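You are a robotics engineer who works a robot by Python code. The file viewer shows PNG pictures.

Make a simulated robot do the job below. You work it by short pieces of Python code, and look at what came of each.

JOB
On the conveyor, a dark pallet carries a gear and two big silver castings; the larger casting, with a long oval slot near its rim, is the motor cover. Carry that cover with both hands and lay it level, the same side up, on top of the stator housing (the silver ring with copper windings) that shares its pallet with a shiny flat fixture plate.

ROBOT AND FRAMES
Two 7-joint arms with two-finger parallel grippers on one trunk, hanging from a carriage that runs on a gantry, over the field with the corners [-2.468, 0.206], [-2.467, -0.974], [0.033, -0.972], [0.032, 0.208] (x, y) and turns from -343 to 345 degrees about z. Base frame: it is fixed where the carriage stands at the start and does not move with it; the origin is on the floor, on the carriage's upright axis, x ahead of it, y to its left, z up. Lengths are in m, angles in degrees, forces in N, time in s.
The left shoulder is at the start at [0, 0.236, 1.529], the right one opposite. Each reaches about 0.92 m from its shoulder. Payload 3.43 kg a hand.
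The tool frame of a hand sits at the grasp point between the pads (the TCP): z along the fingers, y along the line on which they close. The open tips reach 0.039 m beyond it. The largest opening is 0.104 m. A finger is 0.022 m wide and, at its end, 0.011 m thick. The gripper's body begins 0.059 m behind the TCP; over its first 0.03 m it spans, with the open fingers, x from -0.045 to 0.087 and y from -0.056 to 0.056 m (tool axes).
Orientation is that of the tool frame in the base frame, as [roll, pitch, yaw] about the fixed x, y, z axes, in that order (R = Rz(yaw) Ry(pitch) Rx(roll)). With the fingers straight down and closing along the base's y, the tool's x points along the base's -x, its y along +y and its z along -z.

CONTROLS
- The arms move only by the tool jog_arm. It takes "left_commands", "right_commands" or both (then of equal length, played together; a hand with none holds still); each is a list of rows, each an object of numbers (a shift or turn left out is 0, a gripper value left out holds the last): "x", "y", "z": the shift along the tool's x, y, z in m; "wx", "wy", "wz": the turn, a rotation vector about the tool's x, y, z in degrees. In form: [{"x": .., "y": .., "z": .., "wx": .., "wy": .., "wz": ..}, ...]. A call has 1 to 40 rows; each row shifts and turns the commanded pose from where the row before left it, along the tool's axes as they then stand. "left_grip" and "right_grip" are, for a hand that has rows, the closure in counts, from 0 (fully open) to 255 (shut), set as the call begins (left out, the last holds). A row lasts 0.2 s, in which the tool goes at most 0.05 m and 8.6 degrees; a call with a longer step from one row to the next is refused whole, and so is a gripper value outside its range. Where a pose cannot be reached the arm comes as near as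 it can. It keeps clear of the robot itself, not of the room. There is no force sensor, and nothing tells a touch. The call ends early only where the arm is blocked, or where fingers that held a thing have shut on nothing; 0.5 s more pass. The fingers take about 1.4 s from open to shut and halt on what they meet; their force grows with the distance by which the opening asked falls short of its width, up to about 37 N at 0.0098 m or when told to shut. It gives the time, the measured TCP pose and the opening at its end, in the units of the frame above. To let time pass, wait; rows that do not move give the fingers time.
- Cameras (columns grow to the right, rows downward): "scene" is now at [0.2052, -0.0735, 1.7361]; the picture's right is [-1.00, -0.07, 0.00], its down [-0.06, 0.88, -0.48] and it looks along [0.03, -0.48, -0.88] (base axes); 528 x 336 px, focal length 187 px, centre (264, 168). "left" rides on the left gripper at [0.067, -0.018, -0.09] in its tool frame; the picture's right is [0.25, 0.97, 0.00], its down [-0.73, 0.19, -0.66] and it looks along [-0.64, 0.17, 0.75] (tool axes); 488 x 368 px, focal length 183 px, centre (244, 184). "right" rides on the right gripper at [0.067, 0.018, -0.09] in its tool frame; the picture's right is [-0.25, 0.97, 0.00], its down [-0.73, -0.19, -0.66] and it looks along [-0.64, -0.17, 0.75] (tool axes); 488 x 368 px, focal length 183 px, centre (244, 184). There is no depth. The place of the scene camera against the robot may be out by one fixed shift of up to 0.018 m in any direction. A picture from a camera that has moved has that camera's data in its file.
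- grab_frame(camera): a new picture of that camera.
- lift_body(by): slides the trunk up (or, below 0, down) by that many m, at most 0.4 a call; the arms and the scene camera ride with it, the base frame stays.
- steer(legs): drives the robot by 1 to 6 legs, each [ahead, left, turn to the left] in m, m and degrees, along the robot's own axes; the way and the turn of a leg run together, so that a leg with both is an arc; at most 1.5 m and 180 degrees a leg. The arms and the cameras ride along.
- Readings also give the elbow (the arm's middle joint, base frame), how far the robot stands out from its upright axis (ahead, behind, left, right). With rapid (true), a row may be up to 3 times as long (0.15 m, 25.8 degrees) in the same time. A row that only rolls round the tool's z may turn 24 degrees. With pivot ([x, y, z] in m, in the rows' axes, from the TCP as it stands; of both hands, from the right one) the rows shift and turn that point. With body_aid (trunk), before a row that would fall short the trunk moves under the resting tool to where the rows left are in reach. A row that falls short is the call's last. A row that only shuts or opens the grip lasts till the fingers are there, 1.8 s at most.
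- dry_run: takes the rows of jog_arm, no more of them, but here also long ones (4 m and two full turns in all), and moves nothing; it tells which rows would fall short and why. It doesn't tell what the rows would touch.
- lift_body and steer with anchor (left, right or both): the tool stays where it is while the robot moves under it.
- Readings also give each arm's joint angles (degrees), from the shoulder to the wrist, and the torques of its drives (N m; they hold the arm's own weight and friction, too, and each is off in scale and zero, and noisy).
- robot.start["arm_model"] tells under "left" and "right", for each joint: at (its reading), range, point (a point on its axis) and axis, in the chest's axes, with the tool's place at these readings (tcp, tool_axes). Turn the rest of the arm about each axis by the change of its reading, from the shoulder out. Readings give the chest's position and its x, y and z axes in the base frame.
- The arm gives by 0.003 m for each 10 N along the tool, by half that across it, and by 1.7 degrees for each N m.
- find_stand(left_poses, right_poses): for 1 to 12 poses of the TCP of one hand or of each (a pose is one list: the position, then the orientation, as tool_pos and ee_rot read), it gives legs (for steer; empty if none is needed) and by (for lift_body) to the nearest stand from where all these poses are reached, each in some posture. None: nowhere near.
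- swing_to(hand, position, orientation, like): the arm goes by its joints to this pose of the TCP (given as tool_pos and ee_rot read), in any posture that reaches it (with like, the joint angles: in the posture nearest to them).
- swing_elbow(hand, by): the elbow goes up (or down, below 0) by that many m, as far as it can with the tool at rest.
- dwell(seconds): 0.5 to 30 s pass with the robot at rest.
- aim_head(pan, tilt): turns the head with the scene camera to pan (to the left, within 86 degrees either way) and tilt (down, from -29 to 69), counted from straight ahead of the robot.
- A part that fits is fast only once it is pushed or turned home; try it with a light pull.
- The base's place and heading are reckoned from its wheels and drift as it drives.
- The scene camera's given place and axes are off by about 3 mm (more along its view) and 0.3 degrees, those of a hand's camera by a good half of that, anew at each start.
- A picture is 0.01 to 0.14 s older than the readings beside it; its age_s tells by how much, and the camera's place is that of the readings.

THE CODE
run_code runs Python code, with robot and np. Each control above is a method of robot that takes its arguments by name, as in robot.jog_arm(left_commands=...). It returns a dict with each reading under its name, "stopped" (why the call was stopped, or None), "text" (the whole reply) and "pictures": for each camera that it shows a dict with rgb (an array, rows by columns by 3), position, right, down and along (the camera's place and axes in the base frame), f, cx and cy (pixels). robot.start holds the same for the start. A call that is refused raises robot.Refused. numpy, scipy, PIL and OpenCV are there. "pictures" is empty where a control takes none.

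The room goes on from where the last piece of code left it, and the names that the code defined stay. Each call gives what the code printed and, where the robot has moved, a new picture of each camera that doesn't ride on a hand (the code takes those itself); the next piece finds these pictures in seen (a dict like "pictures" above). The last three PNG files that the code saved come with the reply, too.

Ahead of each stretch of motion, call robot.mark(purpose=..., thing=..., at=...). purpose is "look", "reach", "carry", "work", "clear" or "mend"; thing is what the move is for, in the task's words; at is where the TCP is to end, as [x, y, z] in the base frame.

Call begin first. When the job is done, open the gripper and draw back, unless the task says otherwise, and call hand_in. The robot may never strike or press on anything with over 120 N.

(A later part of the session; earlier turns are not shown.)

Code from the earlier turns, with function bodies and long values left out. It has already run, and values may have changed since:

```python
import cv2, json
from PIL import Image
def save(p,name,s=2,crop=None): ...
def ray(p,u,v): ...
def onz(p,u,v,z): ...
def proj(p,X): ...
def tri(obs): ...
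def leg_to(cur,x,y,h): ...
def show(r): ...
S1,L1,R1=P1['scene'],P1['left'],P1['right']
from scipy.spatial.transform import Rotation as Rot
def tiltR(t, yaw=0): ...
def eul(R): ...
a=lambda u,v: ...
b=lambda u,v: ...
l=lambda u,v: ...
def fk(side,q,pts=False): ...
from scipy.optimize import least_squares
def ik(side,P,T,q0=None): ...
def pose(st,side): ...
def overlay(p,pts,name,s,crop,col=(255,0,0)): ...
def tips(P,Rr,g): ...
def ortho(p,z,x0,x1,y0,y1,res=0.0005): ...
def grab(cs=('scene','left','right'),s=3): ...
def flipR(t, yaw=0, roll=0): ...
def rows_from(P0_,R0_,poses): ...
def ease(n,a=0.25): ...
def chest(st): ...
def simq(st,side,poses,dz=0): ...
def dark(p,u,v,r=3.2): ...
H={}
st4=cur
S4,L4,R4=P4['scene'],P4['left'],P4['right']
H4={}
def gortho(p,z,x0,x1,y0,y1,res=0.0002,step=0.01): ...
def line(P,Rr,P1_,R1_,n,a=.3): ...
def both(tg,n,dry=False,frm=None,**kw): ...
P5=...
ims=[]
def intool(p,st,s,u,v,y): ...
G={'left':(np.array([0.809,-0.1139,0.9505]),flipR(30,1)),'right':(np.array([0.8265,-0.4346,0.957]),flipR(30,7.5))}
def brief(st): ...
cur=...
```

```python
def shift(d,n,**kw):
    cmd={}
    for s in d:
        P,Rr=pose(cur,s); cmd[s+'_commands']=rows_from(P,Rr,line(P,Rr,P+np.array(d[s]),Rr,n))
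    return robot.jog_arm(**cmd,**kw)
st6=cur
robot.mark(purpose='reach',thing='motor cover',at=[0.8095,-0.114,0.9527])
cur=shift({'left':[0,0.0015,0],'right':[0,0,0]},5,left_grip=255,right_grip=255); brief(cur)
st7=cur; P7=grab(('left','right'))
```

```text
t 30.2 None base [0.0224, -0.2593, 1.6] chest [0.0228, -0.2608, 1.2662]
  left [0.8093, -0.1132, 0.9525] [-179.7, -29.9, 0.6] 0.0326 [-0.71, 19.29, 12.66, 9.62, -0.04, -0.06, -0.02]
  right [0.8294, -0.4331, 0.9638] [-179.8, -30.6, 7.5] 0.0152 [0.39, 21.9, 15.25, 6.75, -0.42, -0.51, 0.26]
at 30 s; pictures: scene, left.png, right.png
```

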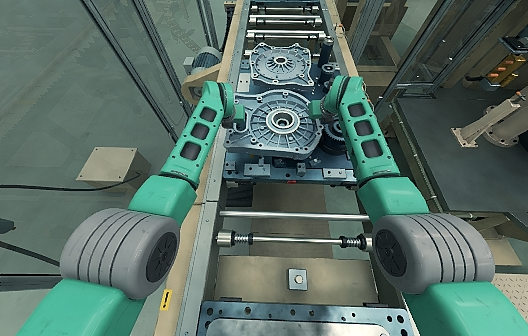

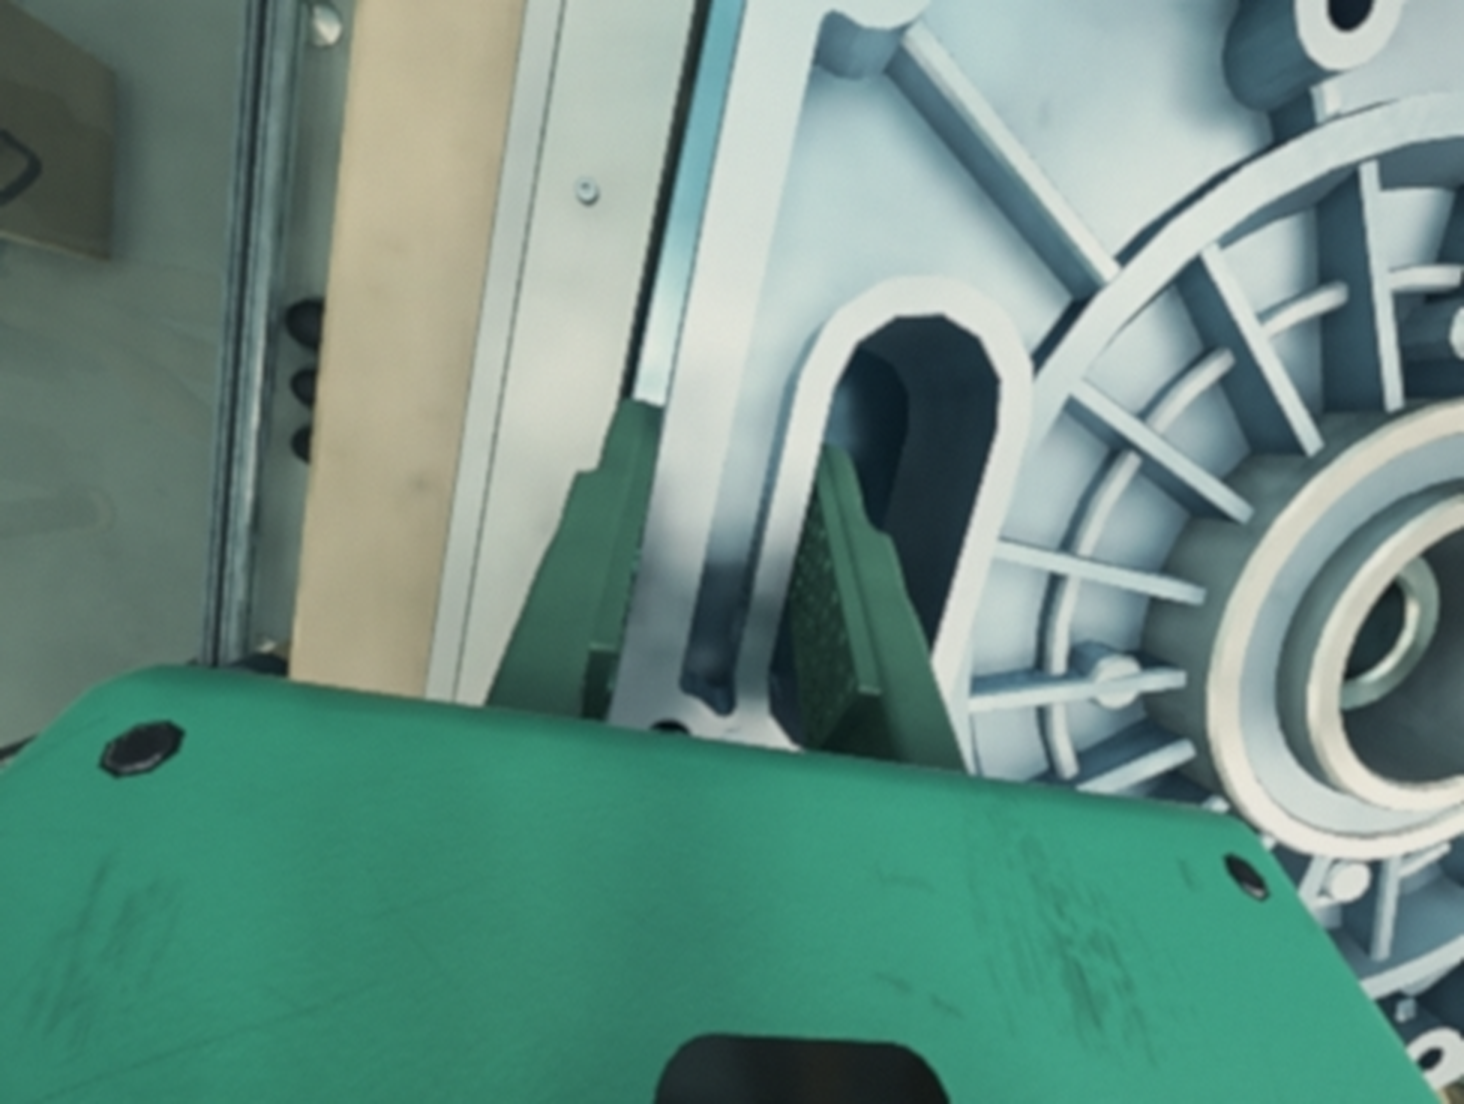

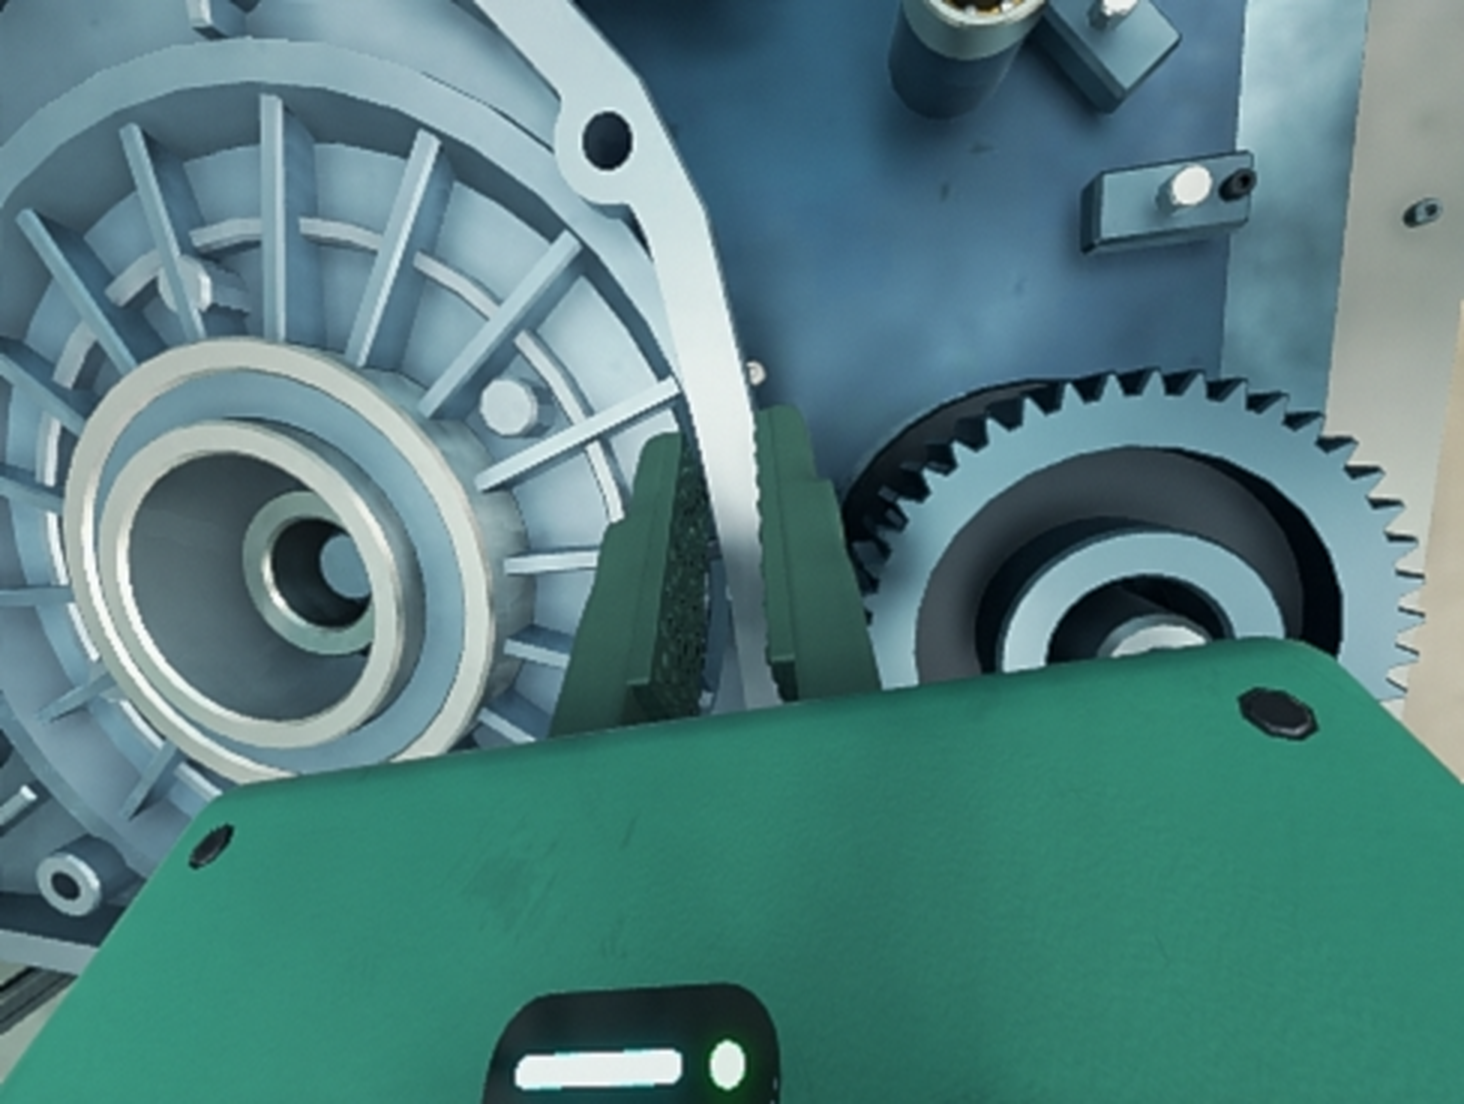

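```python
robot.mark(purpose='carry',thing='motor cover',at=[0.809,-0.113,0.99])
cur=shift({'left':[0,0,0.036],'right':[0.001,0.0007,0.040]},8); brief(cur)
st8=cur; P8=grab(s=2)
```

```text
t 32.5 None base [0.0223, -0.2593, 1.6] chest [0.019, -0.2606, 1.2656]
  left [0.8047, -0.114, 0.9846] [-179.5, -29.2, 0.6] 0.0326 [0.38, 28.07, 20.14, 16.22, -0.83, -1.42, -0.05]
  right [0.825, -0.4322, 0.9947] [-180.0, -30.0, 7.3] 0.0152 [-0.56, 36.15, 28.18, 14.45, -0.14, -1.7, 0.17]
at 32 s; pictures: scene, scene.png, left.png, right.png
```

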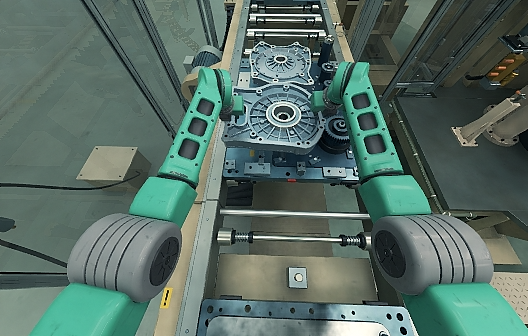

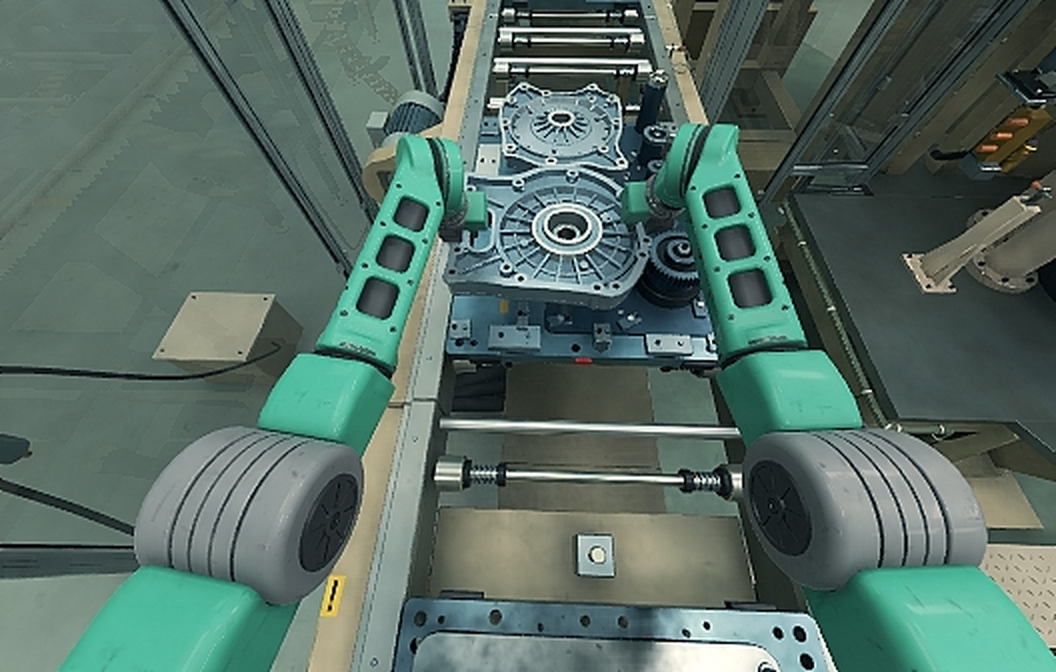

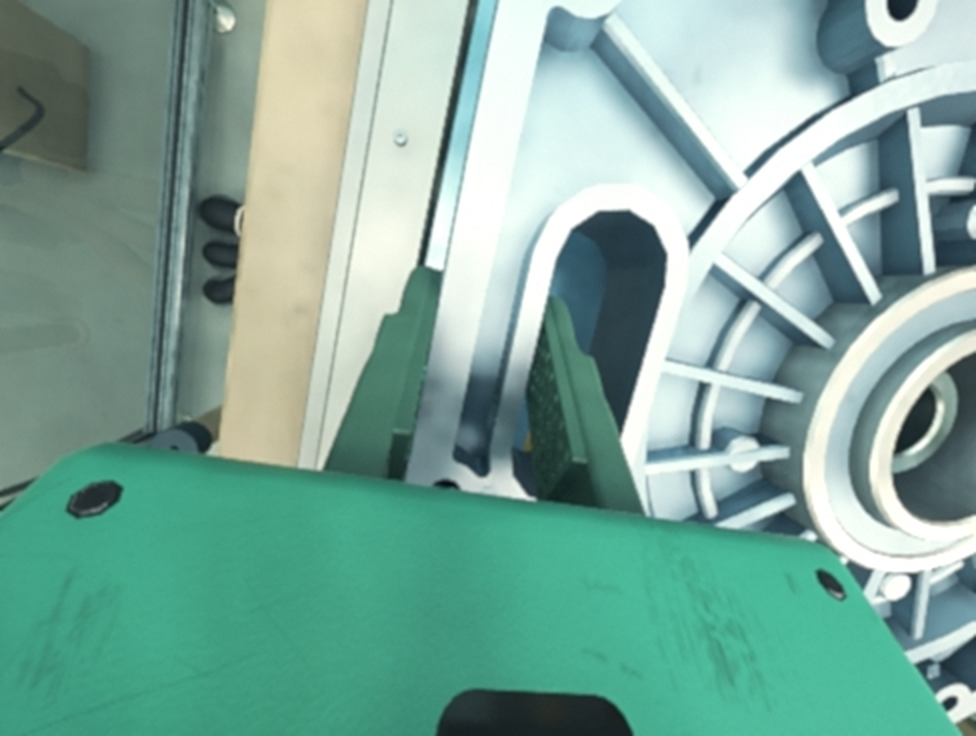

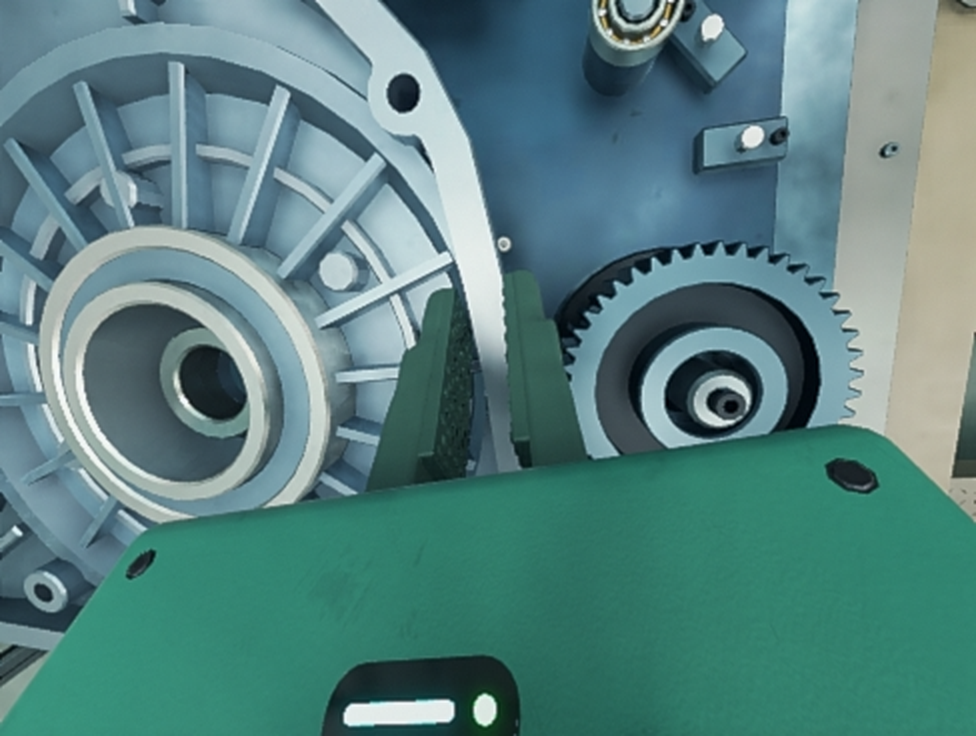

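```python
robot.mark(purpose='carry',thing='motor cover',at=[-0.06,-0.22,1.175])
cur=robot.lift_body(by=0.19); brief(cur)
P9=grab(('left','right'),s=0)
d0=dark(P7['right'],607/3,140/3,7)[1:]; d1=dark(P9['right'],607/3,140/3,7)[1:]; print(d0,d1)
if not cur['stopped'] and np.hypot(d0[0]-d1[0],d0[1]-d1[1])<4 and cur['right_finger_gap']>0.012:
    b_=cur['robot x, y, heading']
    cur=robot.steer(legs=[leg_to(b_,-0.84,-0.368,b_[2])]); show(cur)
P10=grab(); st10=cur
```

```text
t 36.1 None base [0.0223, -0.2593, 1.6] chest [0.0197, -0.2611, 1.4555]
  left [0.8047, -0.1129, 1.1726] [-179.5, -29.2, 0.7] 0.0326 [0.18, 28.22, 20.32, 16.5, -0.88, -1.36, -0.15]
  right [0.8249, -0.4323, 1.1843] [-179.9, -30.0, 7.2] 0.0152 [0.01, 36.23, 28.75, 15.43, -0.29, -1.62, 0.05]
(np.float64(203.91991877096947), np.float64(49.029519100594506)) (np.float64(203.51959169265163), np.float64(48.08160263575925))
clock: 40.8
left_tool_pos: [-0.0571, -0.2277, 1.1744]
left_ee_rot: [-179.7, -29.5, 0.1]
left_finger_gap: 0.0326
left_joint angles: [-9.3, 69.4, -2.1, 27.3, 153.5, 77.2, -12.7]
left_joint torques: [0.99, 27.8, 19.49, 15.81, -1.04, -1.41, -0.12]
left_elbow: [-0.5332, -0.175, 1.3704]
right_tool_pos: [-0.0393, -0.5455, 1.1852]
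right_ee_rot: [-179.9, -30.1, 6.8]
right_finger_gap: 0.0152
right_joint angles: [-2.4, 70.0, -3.8, 30.1, 159.7, 78.1, -25.4]
right_joint torques: [0.48, 35.81, 27.97, 14.7, -0.43, -1.74, 0.12]
right_elbow: [-0.5234, -0.5857, 1.3667]
trunk travel left (down, up): [-0.469, 0.171]
robot x, y, heading: [-0.8466, -0.3646, 1.5]
stands out: [0.833, 0.094, 0.317, 0.31]
chest position: [-0.8436, -0.3677, 1.4549]
chest axes: [[0.9998, 0.0219, -0.0023], [-0.0219, 0.9998, 0.0001], [0.0023, -0.0001, 1.0]]
head pan, tilt: [0.0, 59.9]
at 41 s; pictures: scene, scene.png, left.png, right.png
```

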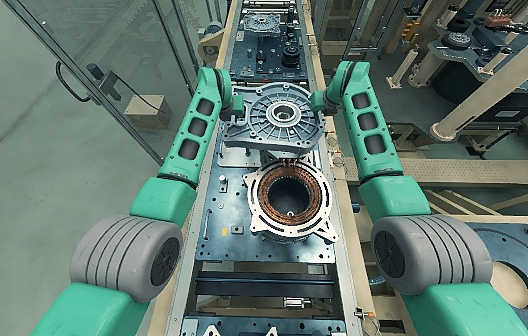

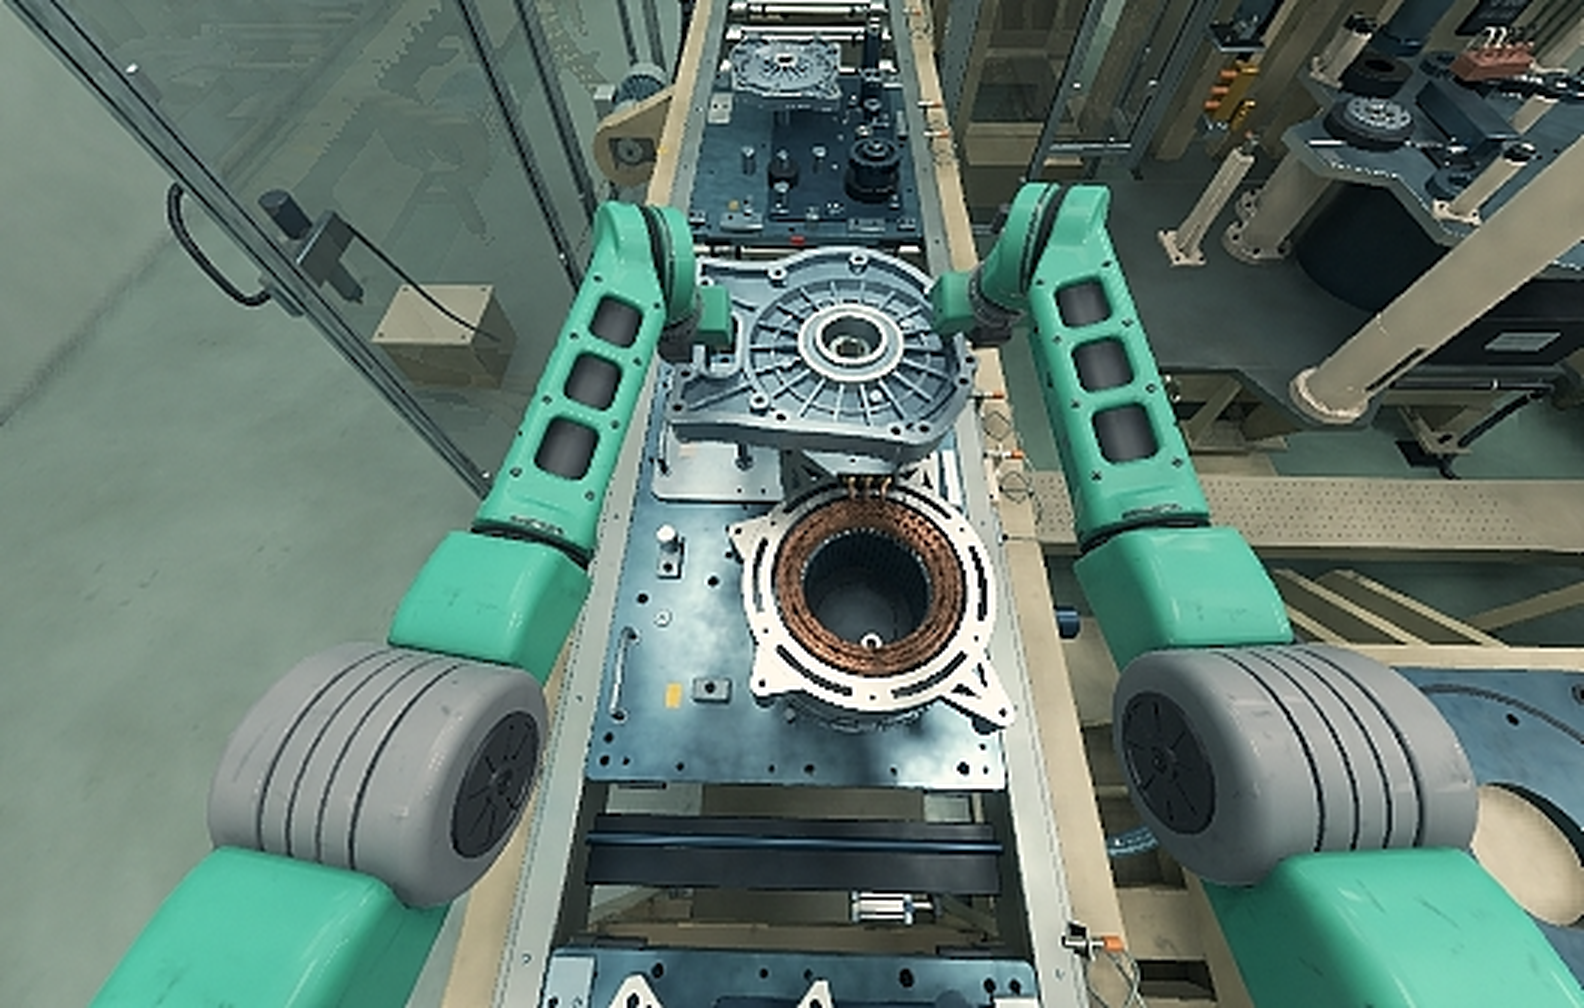

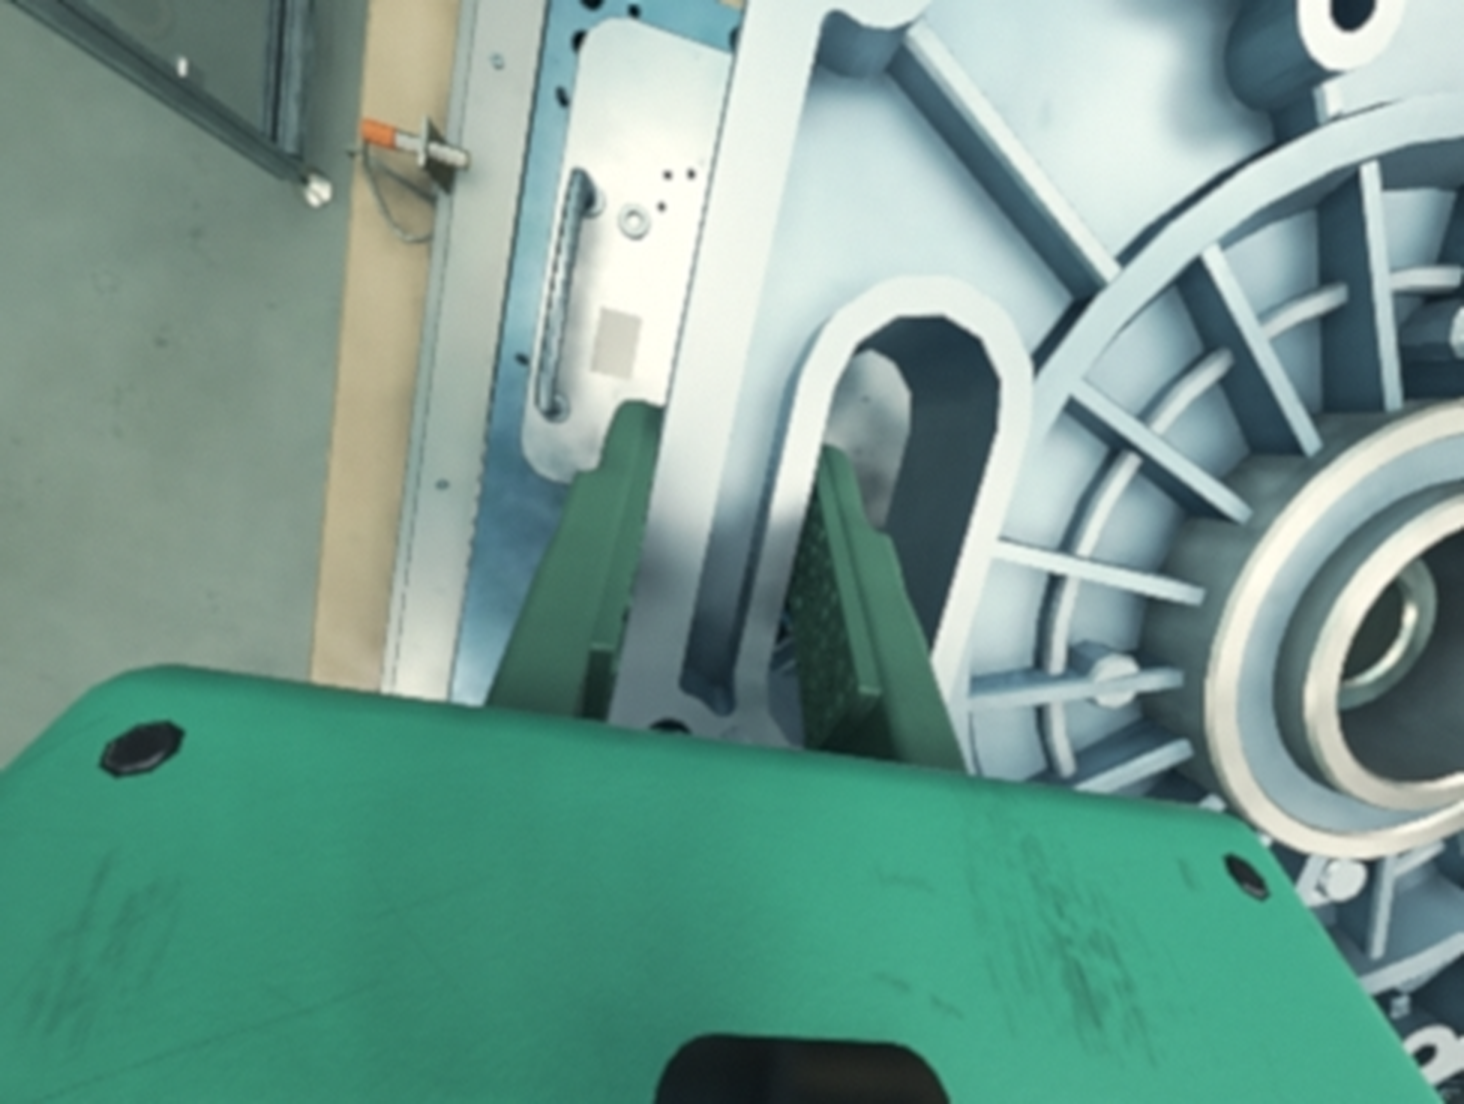

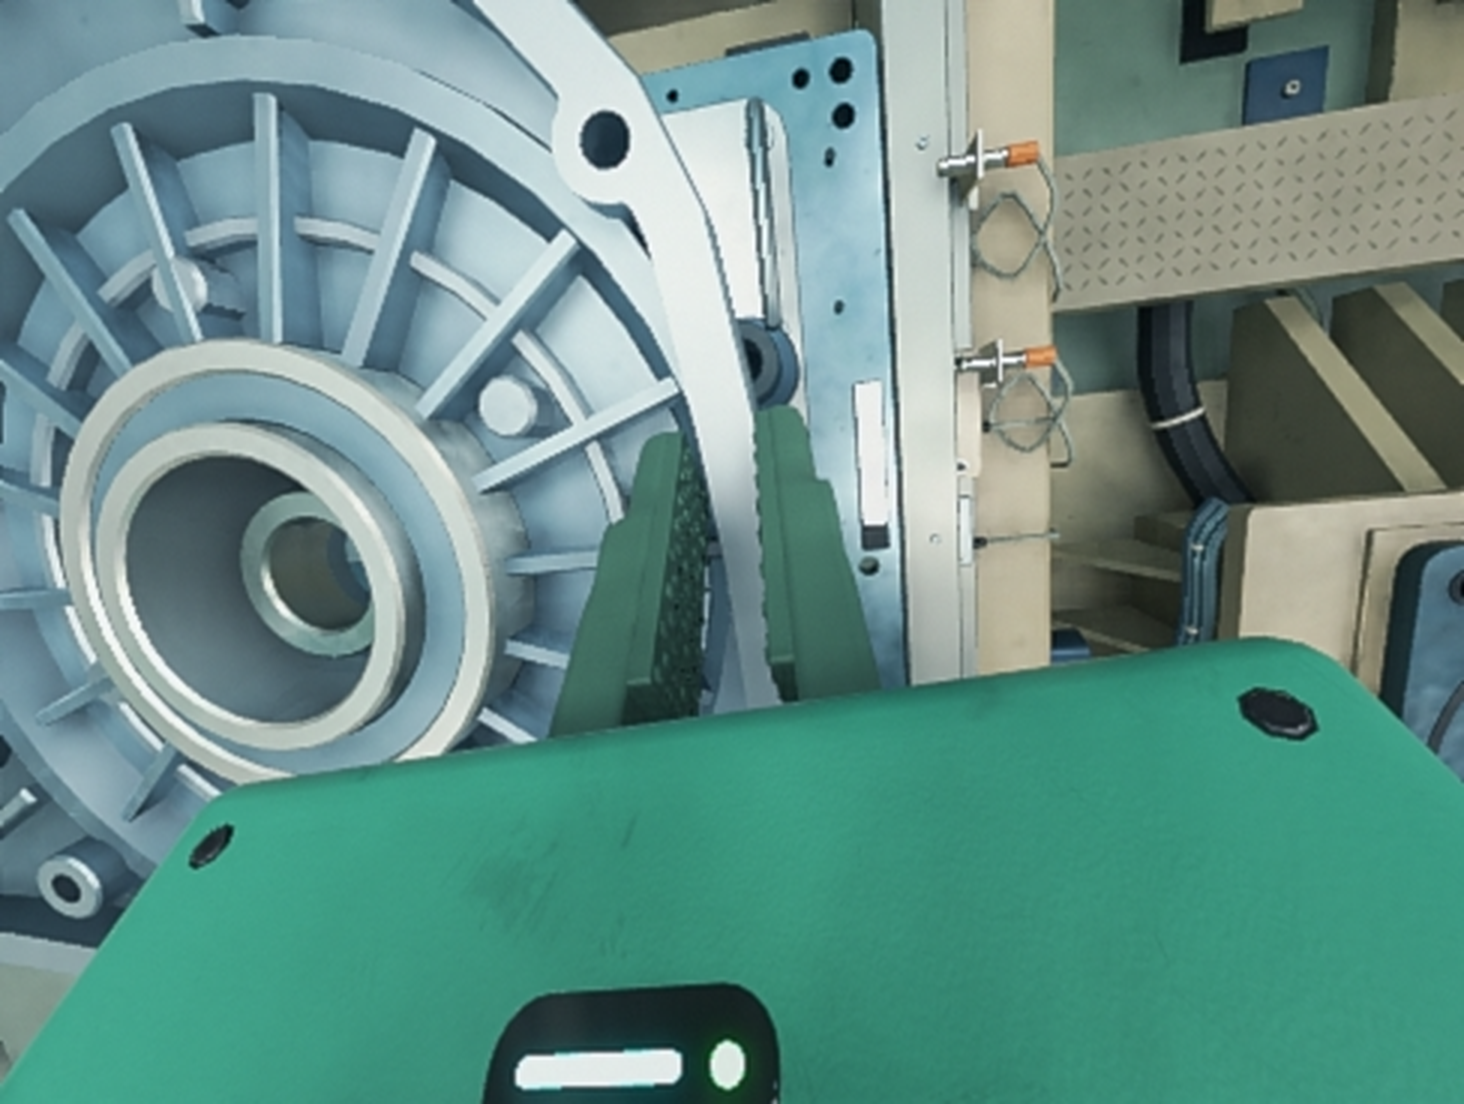

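```python
S10=P10['scene']
save(S10,'a.png',12,(235,140,345,250))
Image.fromarray(np.hstack([ortho(S1,1.032,-0.5,-0.08,-0.66,-0.24),ortho(S10,1.032,-0.5,-0.08,-0.66,-0.24)])).save('b.png')
save(L1,'c.png',7,(0,0,180,215))
# post heights on the empty place of the other pallet
for top,base in (((170,165),(228,160)),((88,370),(143,352)),((368,442),(396,421)),((197,352),(262,322))):
    B=onz(R1,base[0]/3,base[1]/3,0.856); o,d=ray(R1,top[0]/3,top[1]/3); t=(B-o)[:2]@d[:2]/(d[:2]@d[:2]); print(B,o+t*d)
```

```text
[-1.191  -0.2192  0.856 ] [-1.1909 -0.2171  0.8994]
[-1.3452 -0.307   0.856 ] [-1.3457 -0.3032  0.8976]
[-1.1944 -0.3952  0.856 ] [-1.196  -0.3919  0.8947]
[-1.2423 -0.3058  0.856 ] [-1.2426 -0.3038  0.917 ]
at 41 s; pictures: a.png, b.png, c.png
```

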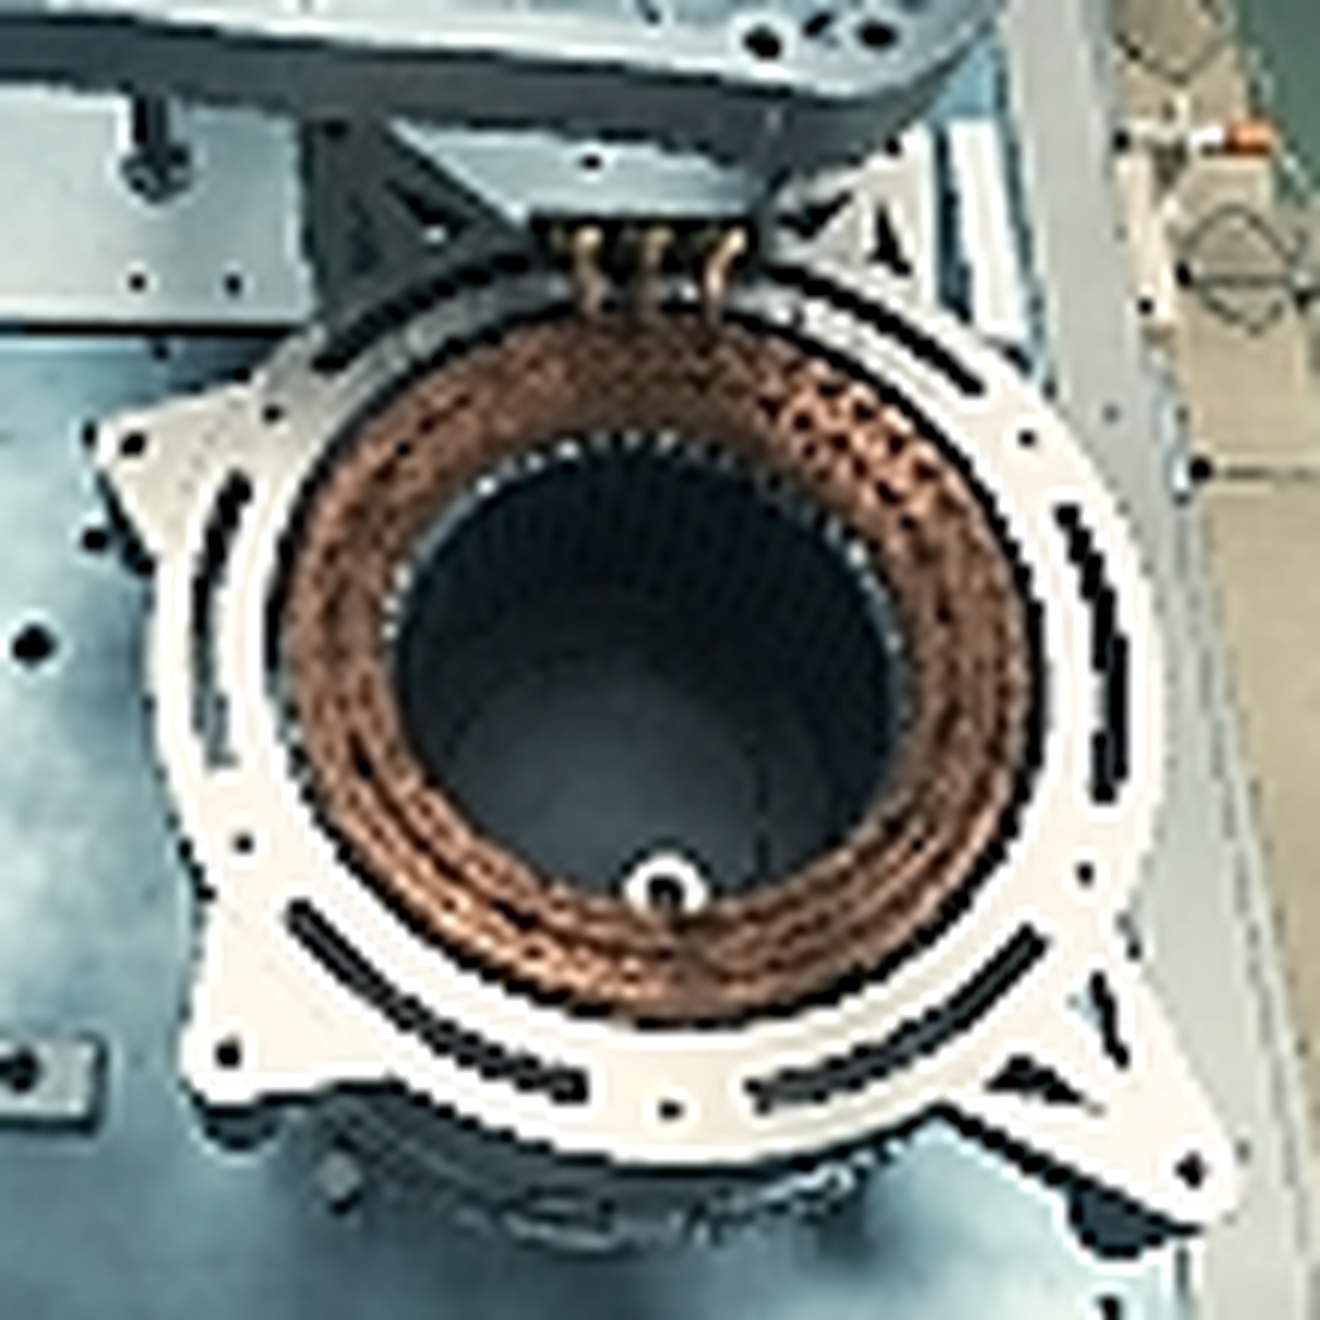

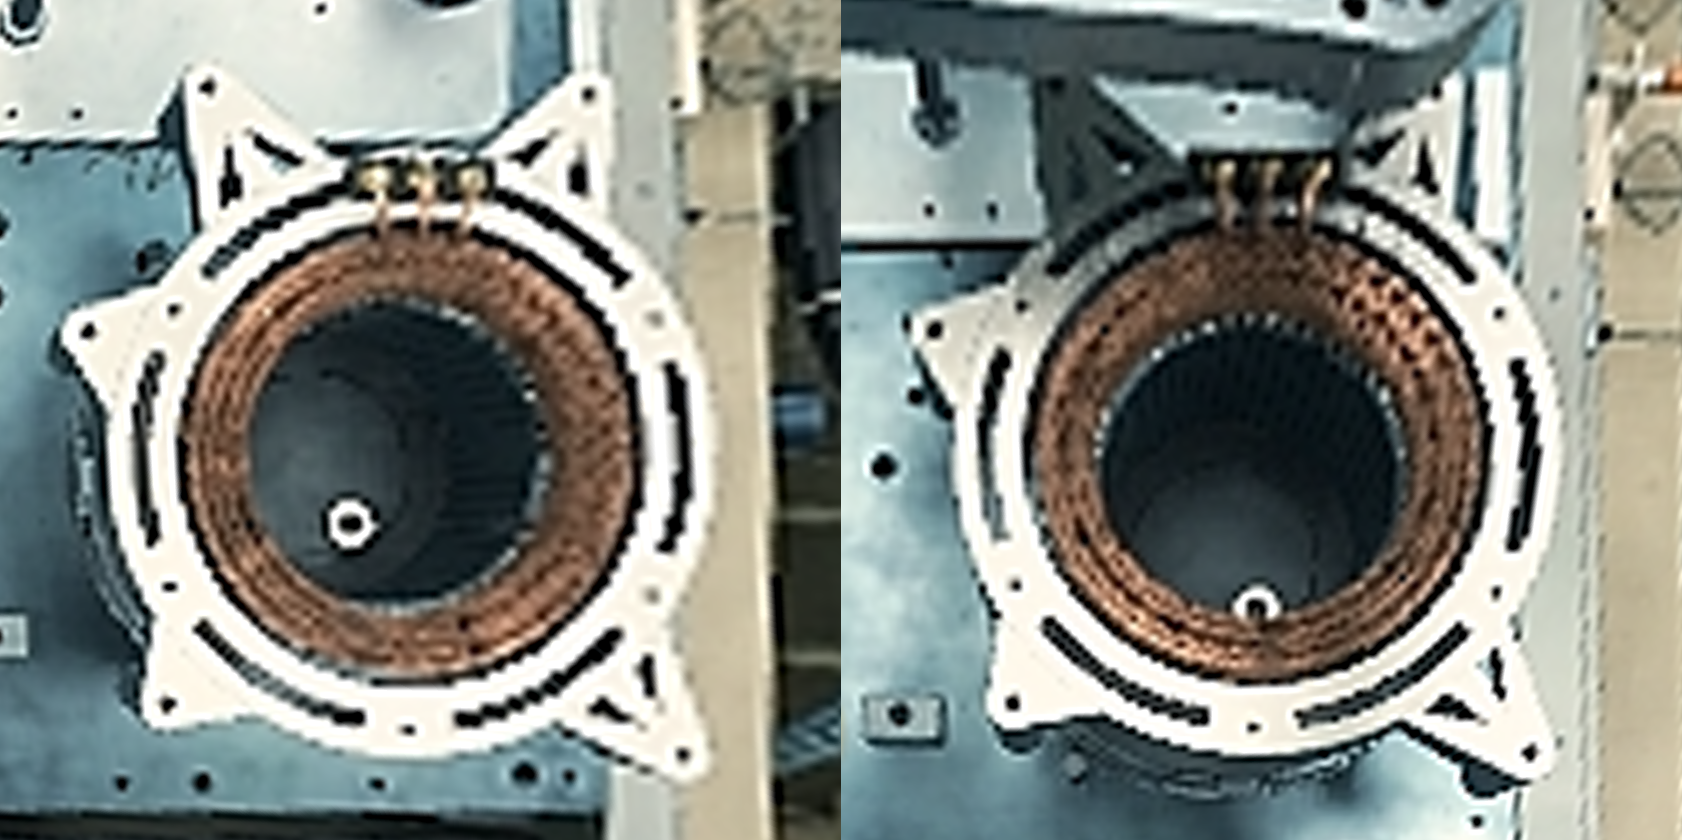

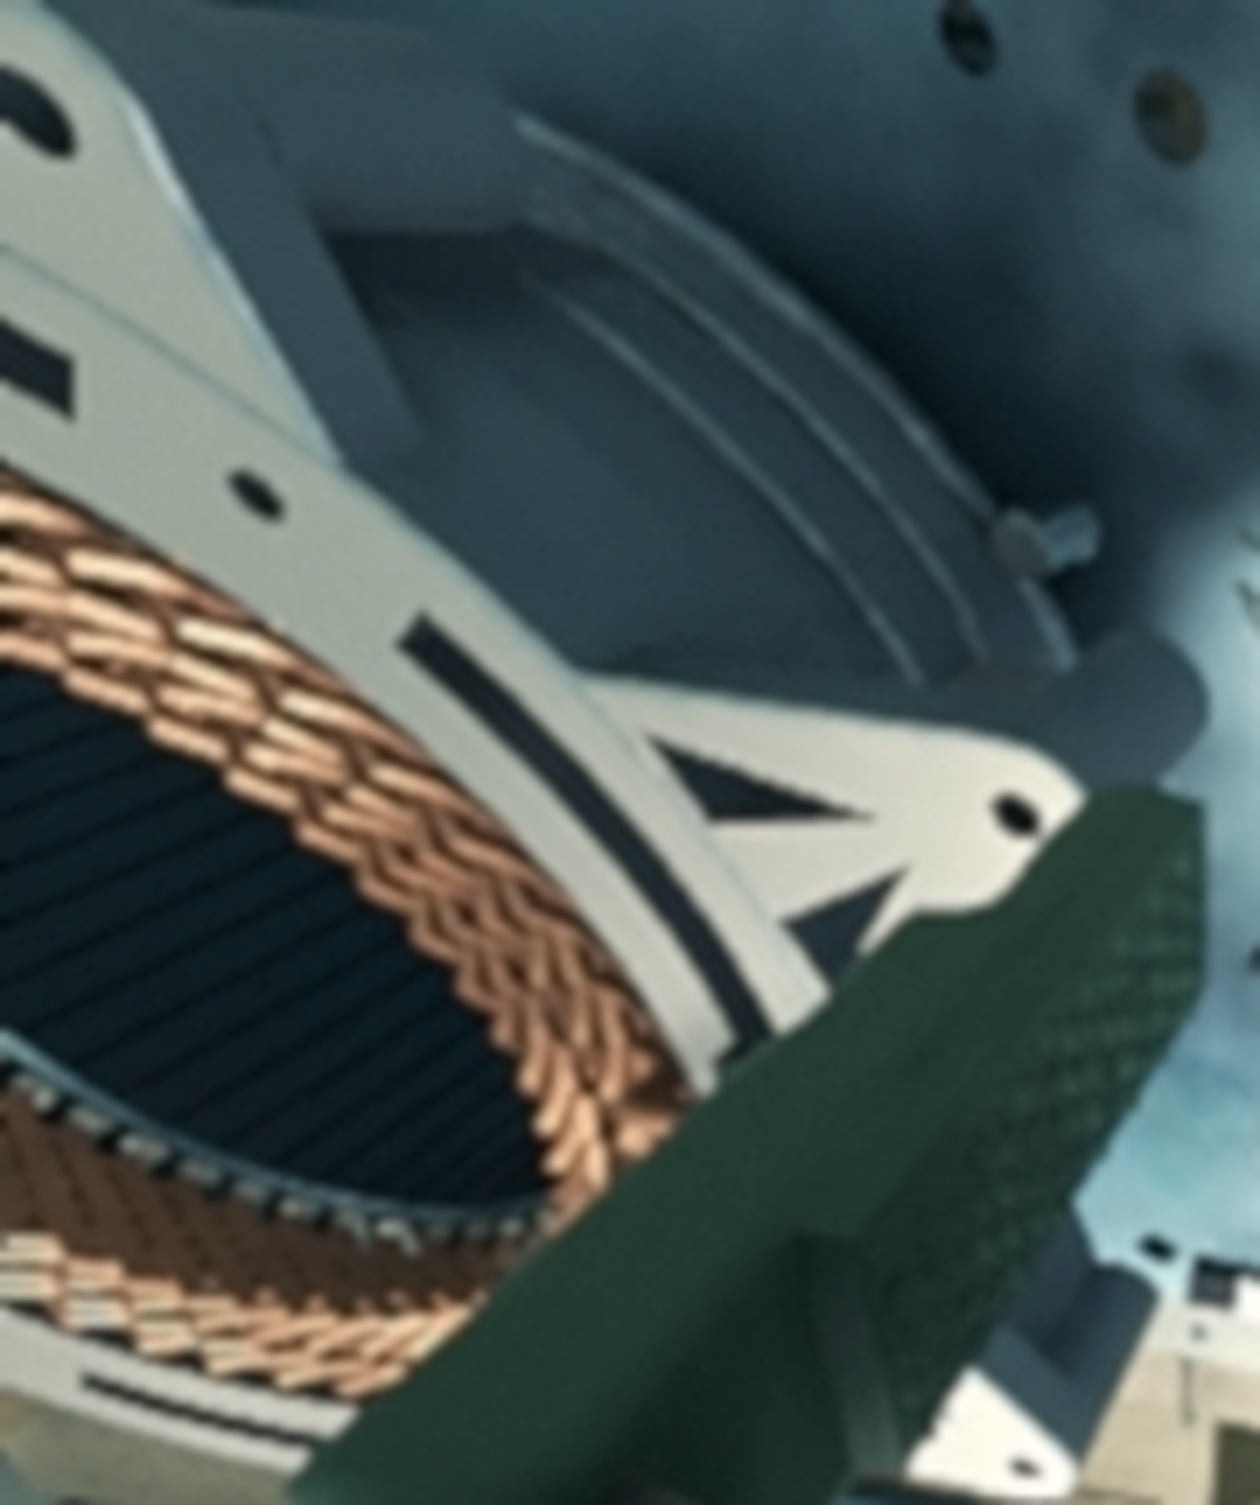

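```python
HC=dict(H); HC.update(H4)
for k in HC: HC[k]=np.r_[HC[k][:2],0.9503]
ribs=np.array([[0.8183,-0.4258],[0.8595,-0.4195],[0.8949,-0.3981],[0.9229,-0.3656],[0.9378,-0.326],[0.9381,-0.2839],[0.9235,-0.2444]])
ang=np.radians(np.arange(7)*20); A_=np.c_[np.sin(ang),-np.cos(ang)]
s_=least_squares(lambda v:(v[:2]+v[2]*A_-ribs).ravel(),[.8,-.3,.12]).x; print('hub',s_)
HUB=np.r_[s_[:2],0.9503]
def coverT(st):
    A=[];B=[]
    for s in('left','right'):
        for off in ([0,0,.02],[.04,0,.02],[-.04,0,.02],[0,0,-.02],[0,0,.06]):
            p,r=pose(st7,s);A.append(p+r.apply(off));p,r=pose(st,s);B.append(p+r.apply(off))
    A=np.array(A);B=np.array(B);Rr=Rot.align_vectors(B-B.mean(0),A-A.mean(0))[0]
    return Rr,B.mean(0)-Rr.apply(A.mean(0))
Rc,tc=coverT(st10); print('cover rot',Rc.as_euler('xyz',degrees=True),'hub',Rc.apply(HUB)+tc)
pts=np.array(list(HC.values())+[HUB])
i1=overlay(S10,Rc.apply(pts)+tc,None,12,(215,75,335,155)); i2=overlay(S4,pts,None,12,(215,100,335,180))
Image.fromarray(np.vstack([i1,i2])).save('a.png')
s10=lambda u,v:(S10,235+u/12,140+v/12)
s1=lambda u,v:(S1,195+u/10,155+v/10)
for n,o in dict(earA=[s10(132,442),s1(432,868)],earB=[s10(228,1053),s1(957,780)],earE=[s10(1190,1168),s1(1007,162)],h1=[s10(272,413),s1(416,741)],h2=[s10(243,843),s1(795,769)],h3=[s10(670,1109),s1(985,466)],h4=[s10(1086,873),s1(820,185)],h5=[s10(1027,437),s1(500,167)]).items(): print(n,tri(o),onz(*o[0],1.032))
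print(tri([(P10['left'],662/3,206/3),(L1,975/3,74/3)]),tri([(P10['left'],691/3,174/3),(L1,998/3,125/3)]))
```

```text
hub [ 0.818  -0.305   0.1214]
cover rot [ 0.0477  0.4563 -0.4143] hub [-0.0498 -0.4185  1.1719]
earA (array([-0.2449, -0.2851,  1.0323]), [array([-0.3,  0.2]), array([-0.2, -0.4])]) [-0.2439 -0.2862  1.032 ]
earB (array([-0.4316, -0.325 ,  1.0322]), [array([-0.2,  0.1]), array([-0.1, -0.2])]) [-0.4311 -0.3255  1.032 ]
earE (array([-0.4566, -0.5821,  1.0348]), [array([-0.3,  0.2]), array([-0.1, -0.2])]) [-0.4555 -0.5841  1.032 ]
h1 (array([-0.2334, -0.3287,  1.0316]), [array([-0.3,  0.3]), array([-0.2, -0.4])]) [-0.2326 -0.33    1.032 ]
h2 (array([-0.3727, -0.3261,  1.0311]), [array([-0.2,  0.2]), array([-0.2, -0.3])]) [-0.3723 -0.327   1.032 ]
h3 (array([-0.4442, -0.4448,  1.0335]), [array([-0.2,  0.2]), array([-0.1, -0.2])]) [-0.4433 -0.4459  1.032 ]
h4 (array([-0.3769, -0.5664,  1.0341]), [array([-0.1,  0.1]), array([-0.1, -0.1])]) [-0.3759 -0.5676  1.032 ]
h5 (array([-0.2399, -0.5659,  1.0379]), [array([-0.2,  0.2]), array([-0.1, -0.2])]) [-0.236  -0.5689  1.032 ]
(array([ 0.1373, -0.1698,  0.7695]), [array([-0.1, -0.1]), array([-0.1,  0.1])]) (array([ 0.1785, -0.1868,  0.7435]), [array([-0.1, -0.3]), array([-0.3,  0.2])])
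at 41 s; pictures: a.png
```

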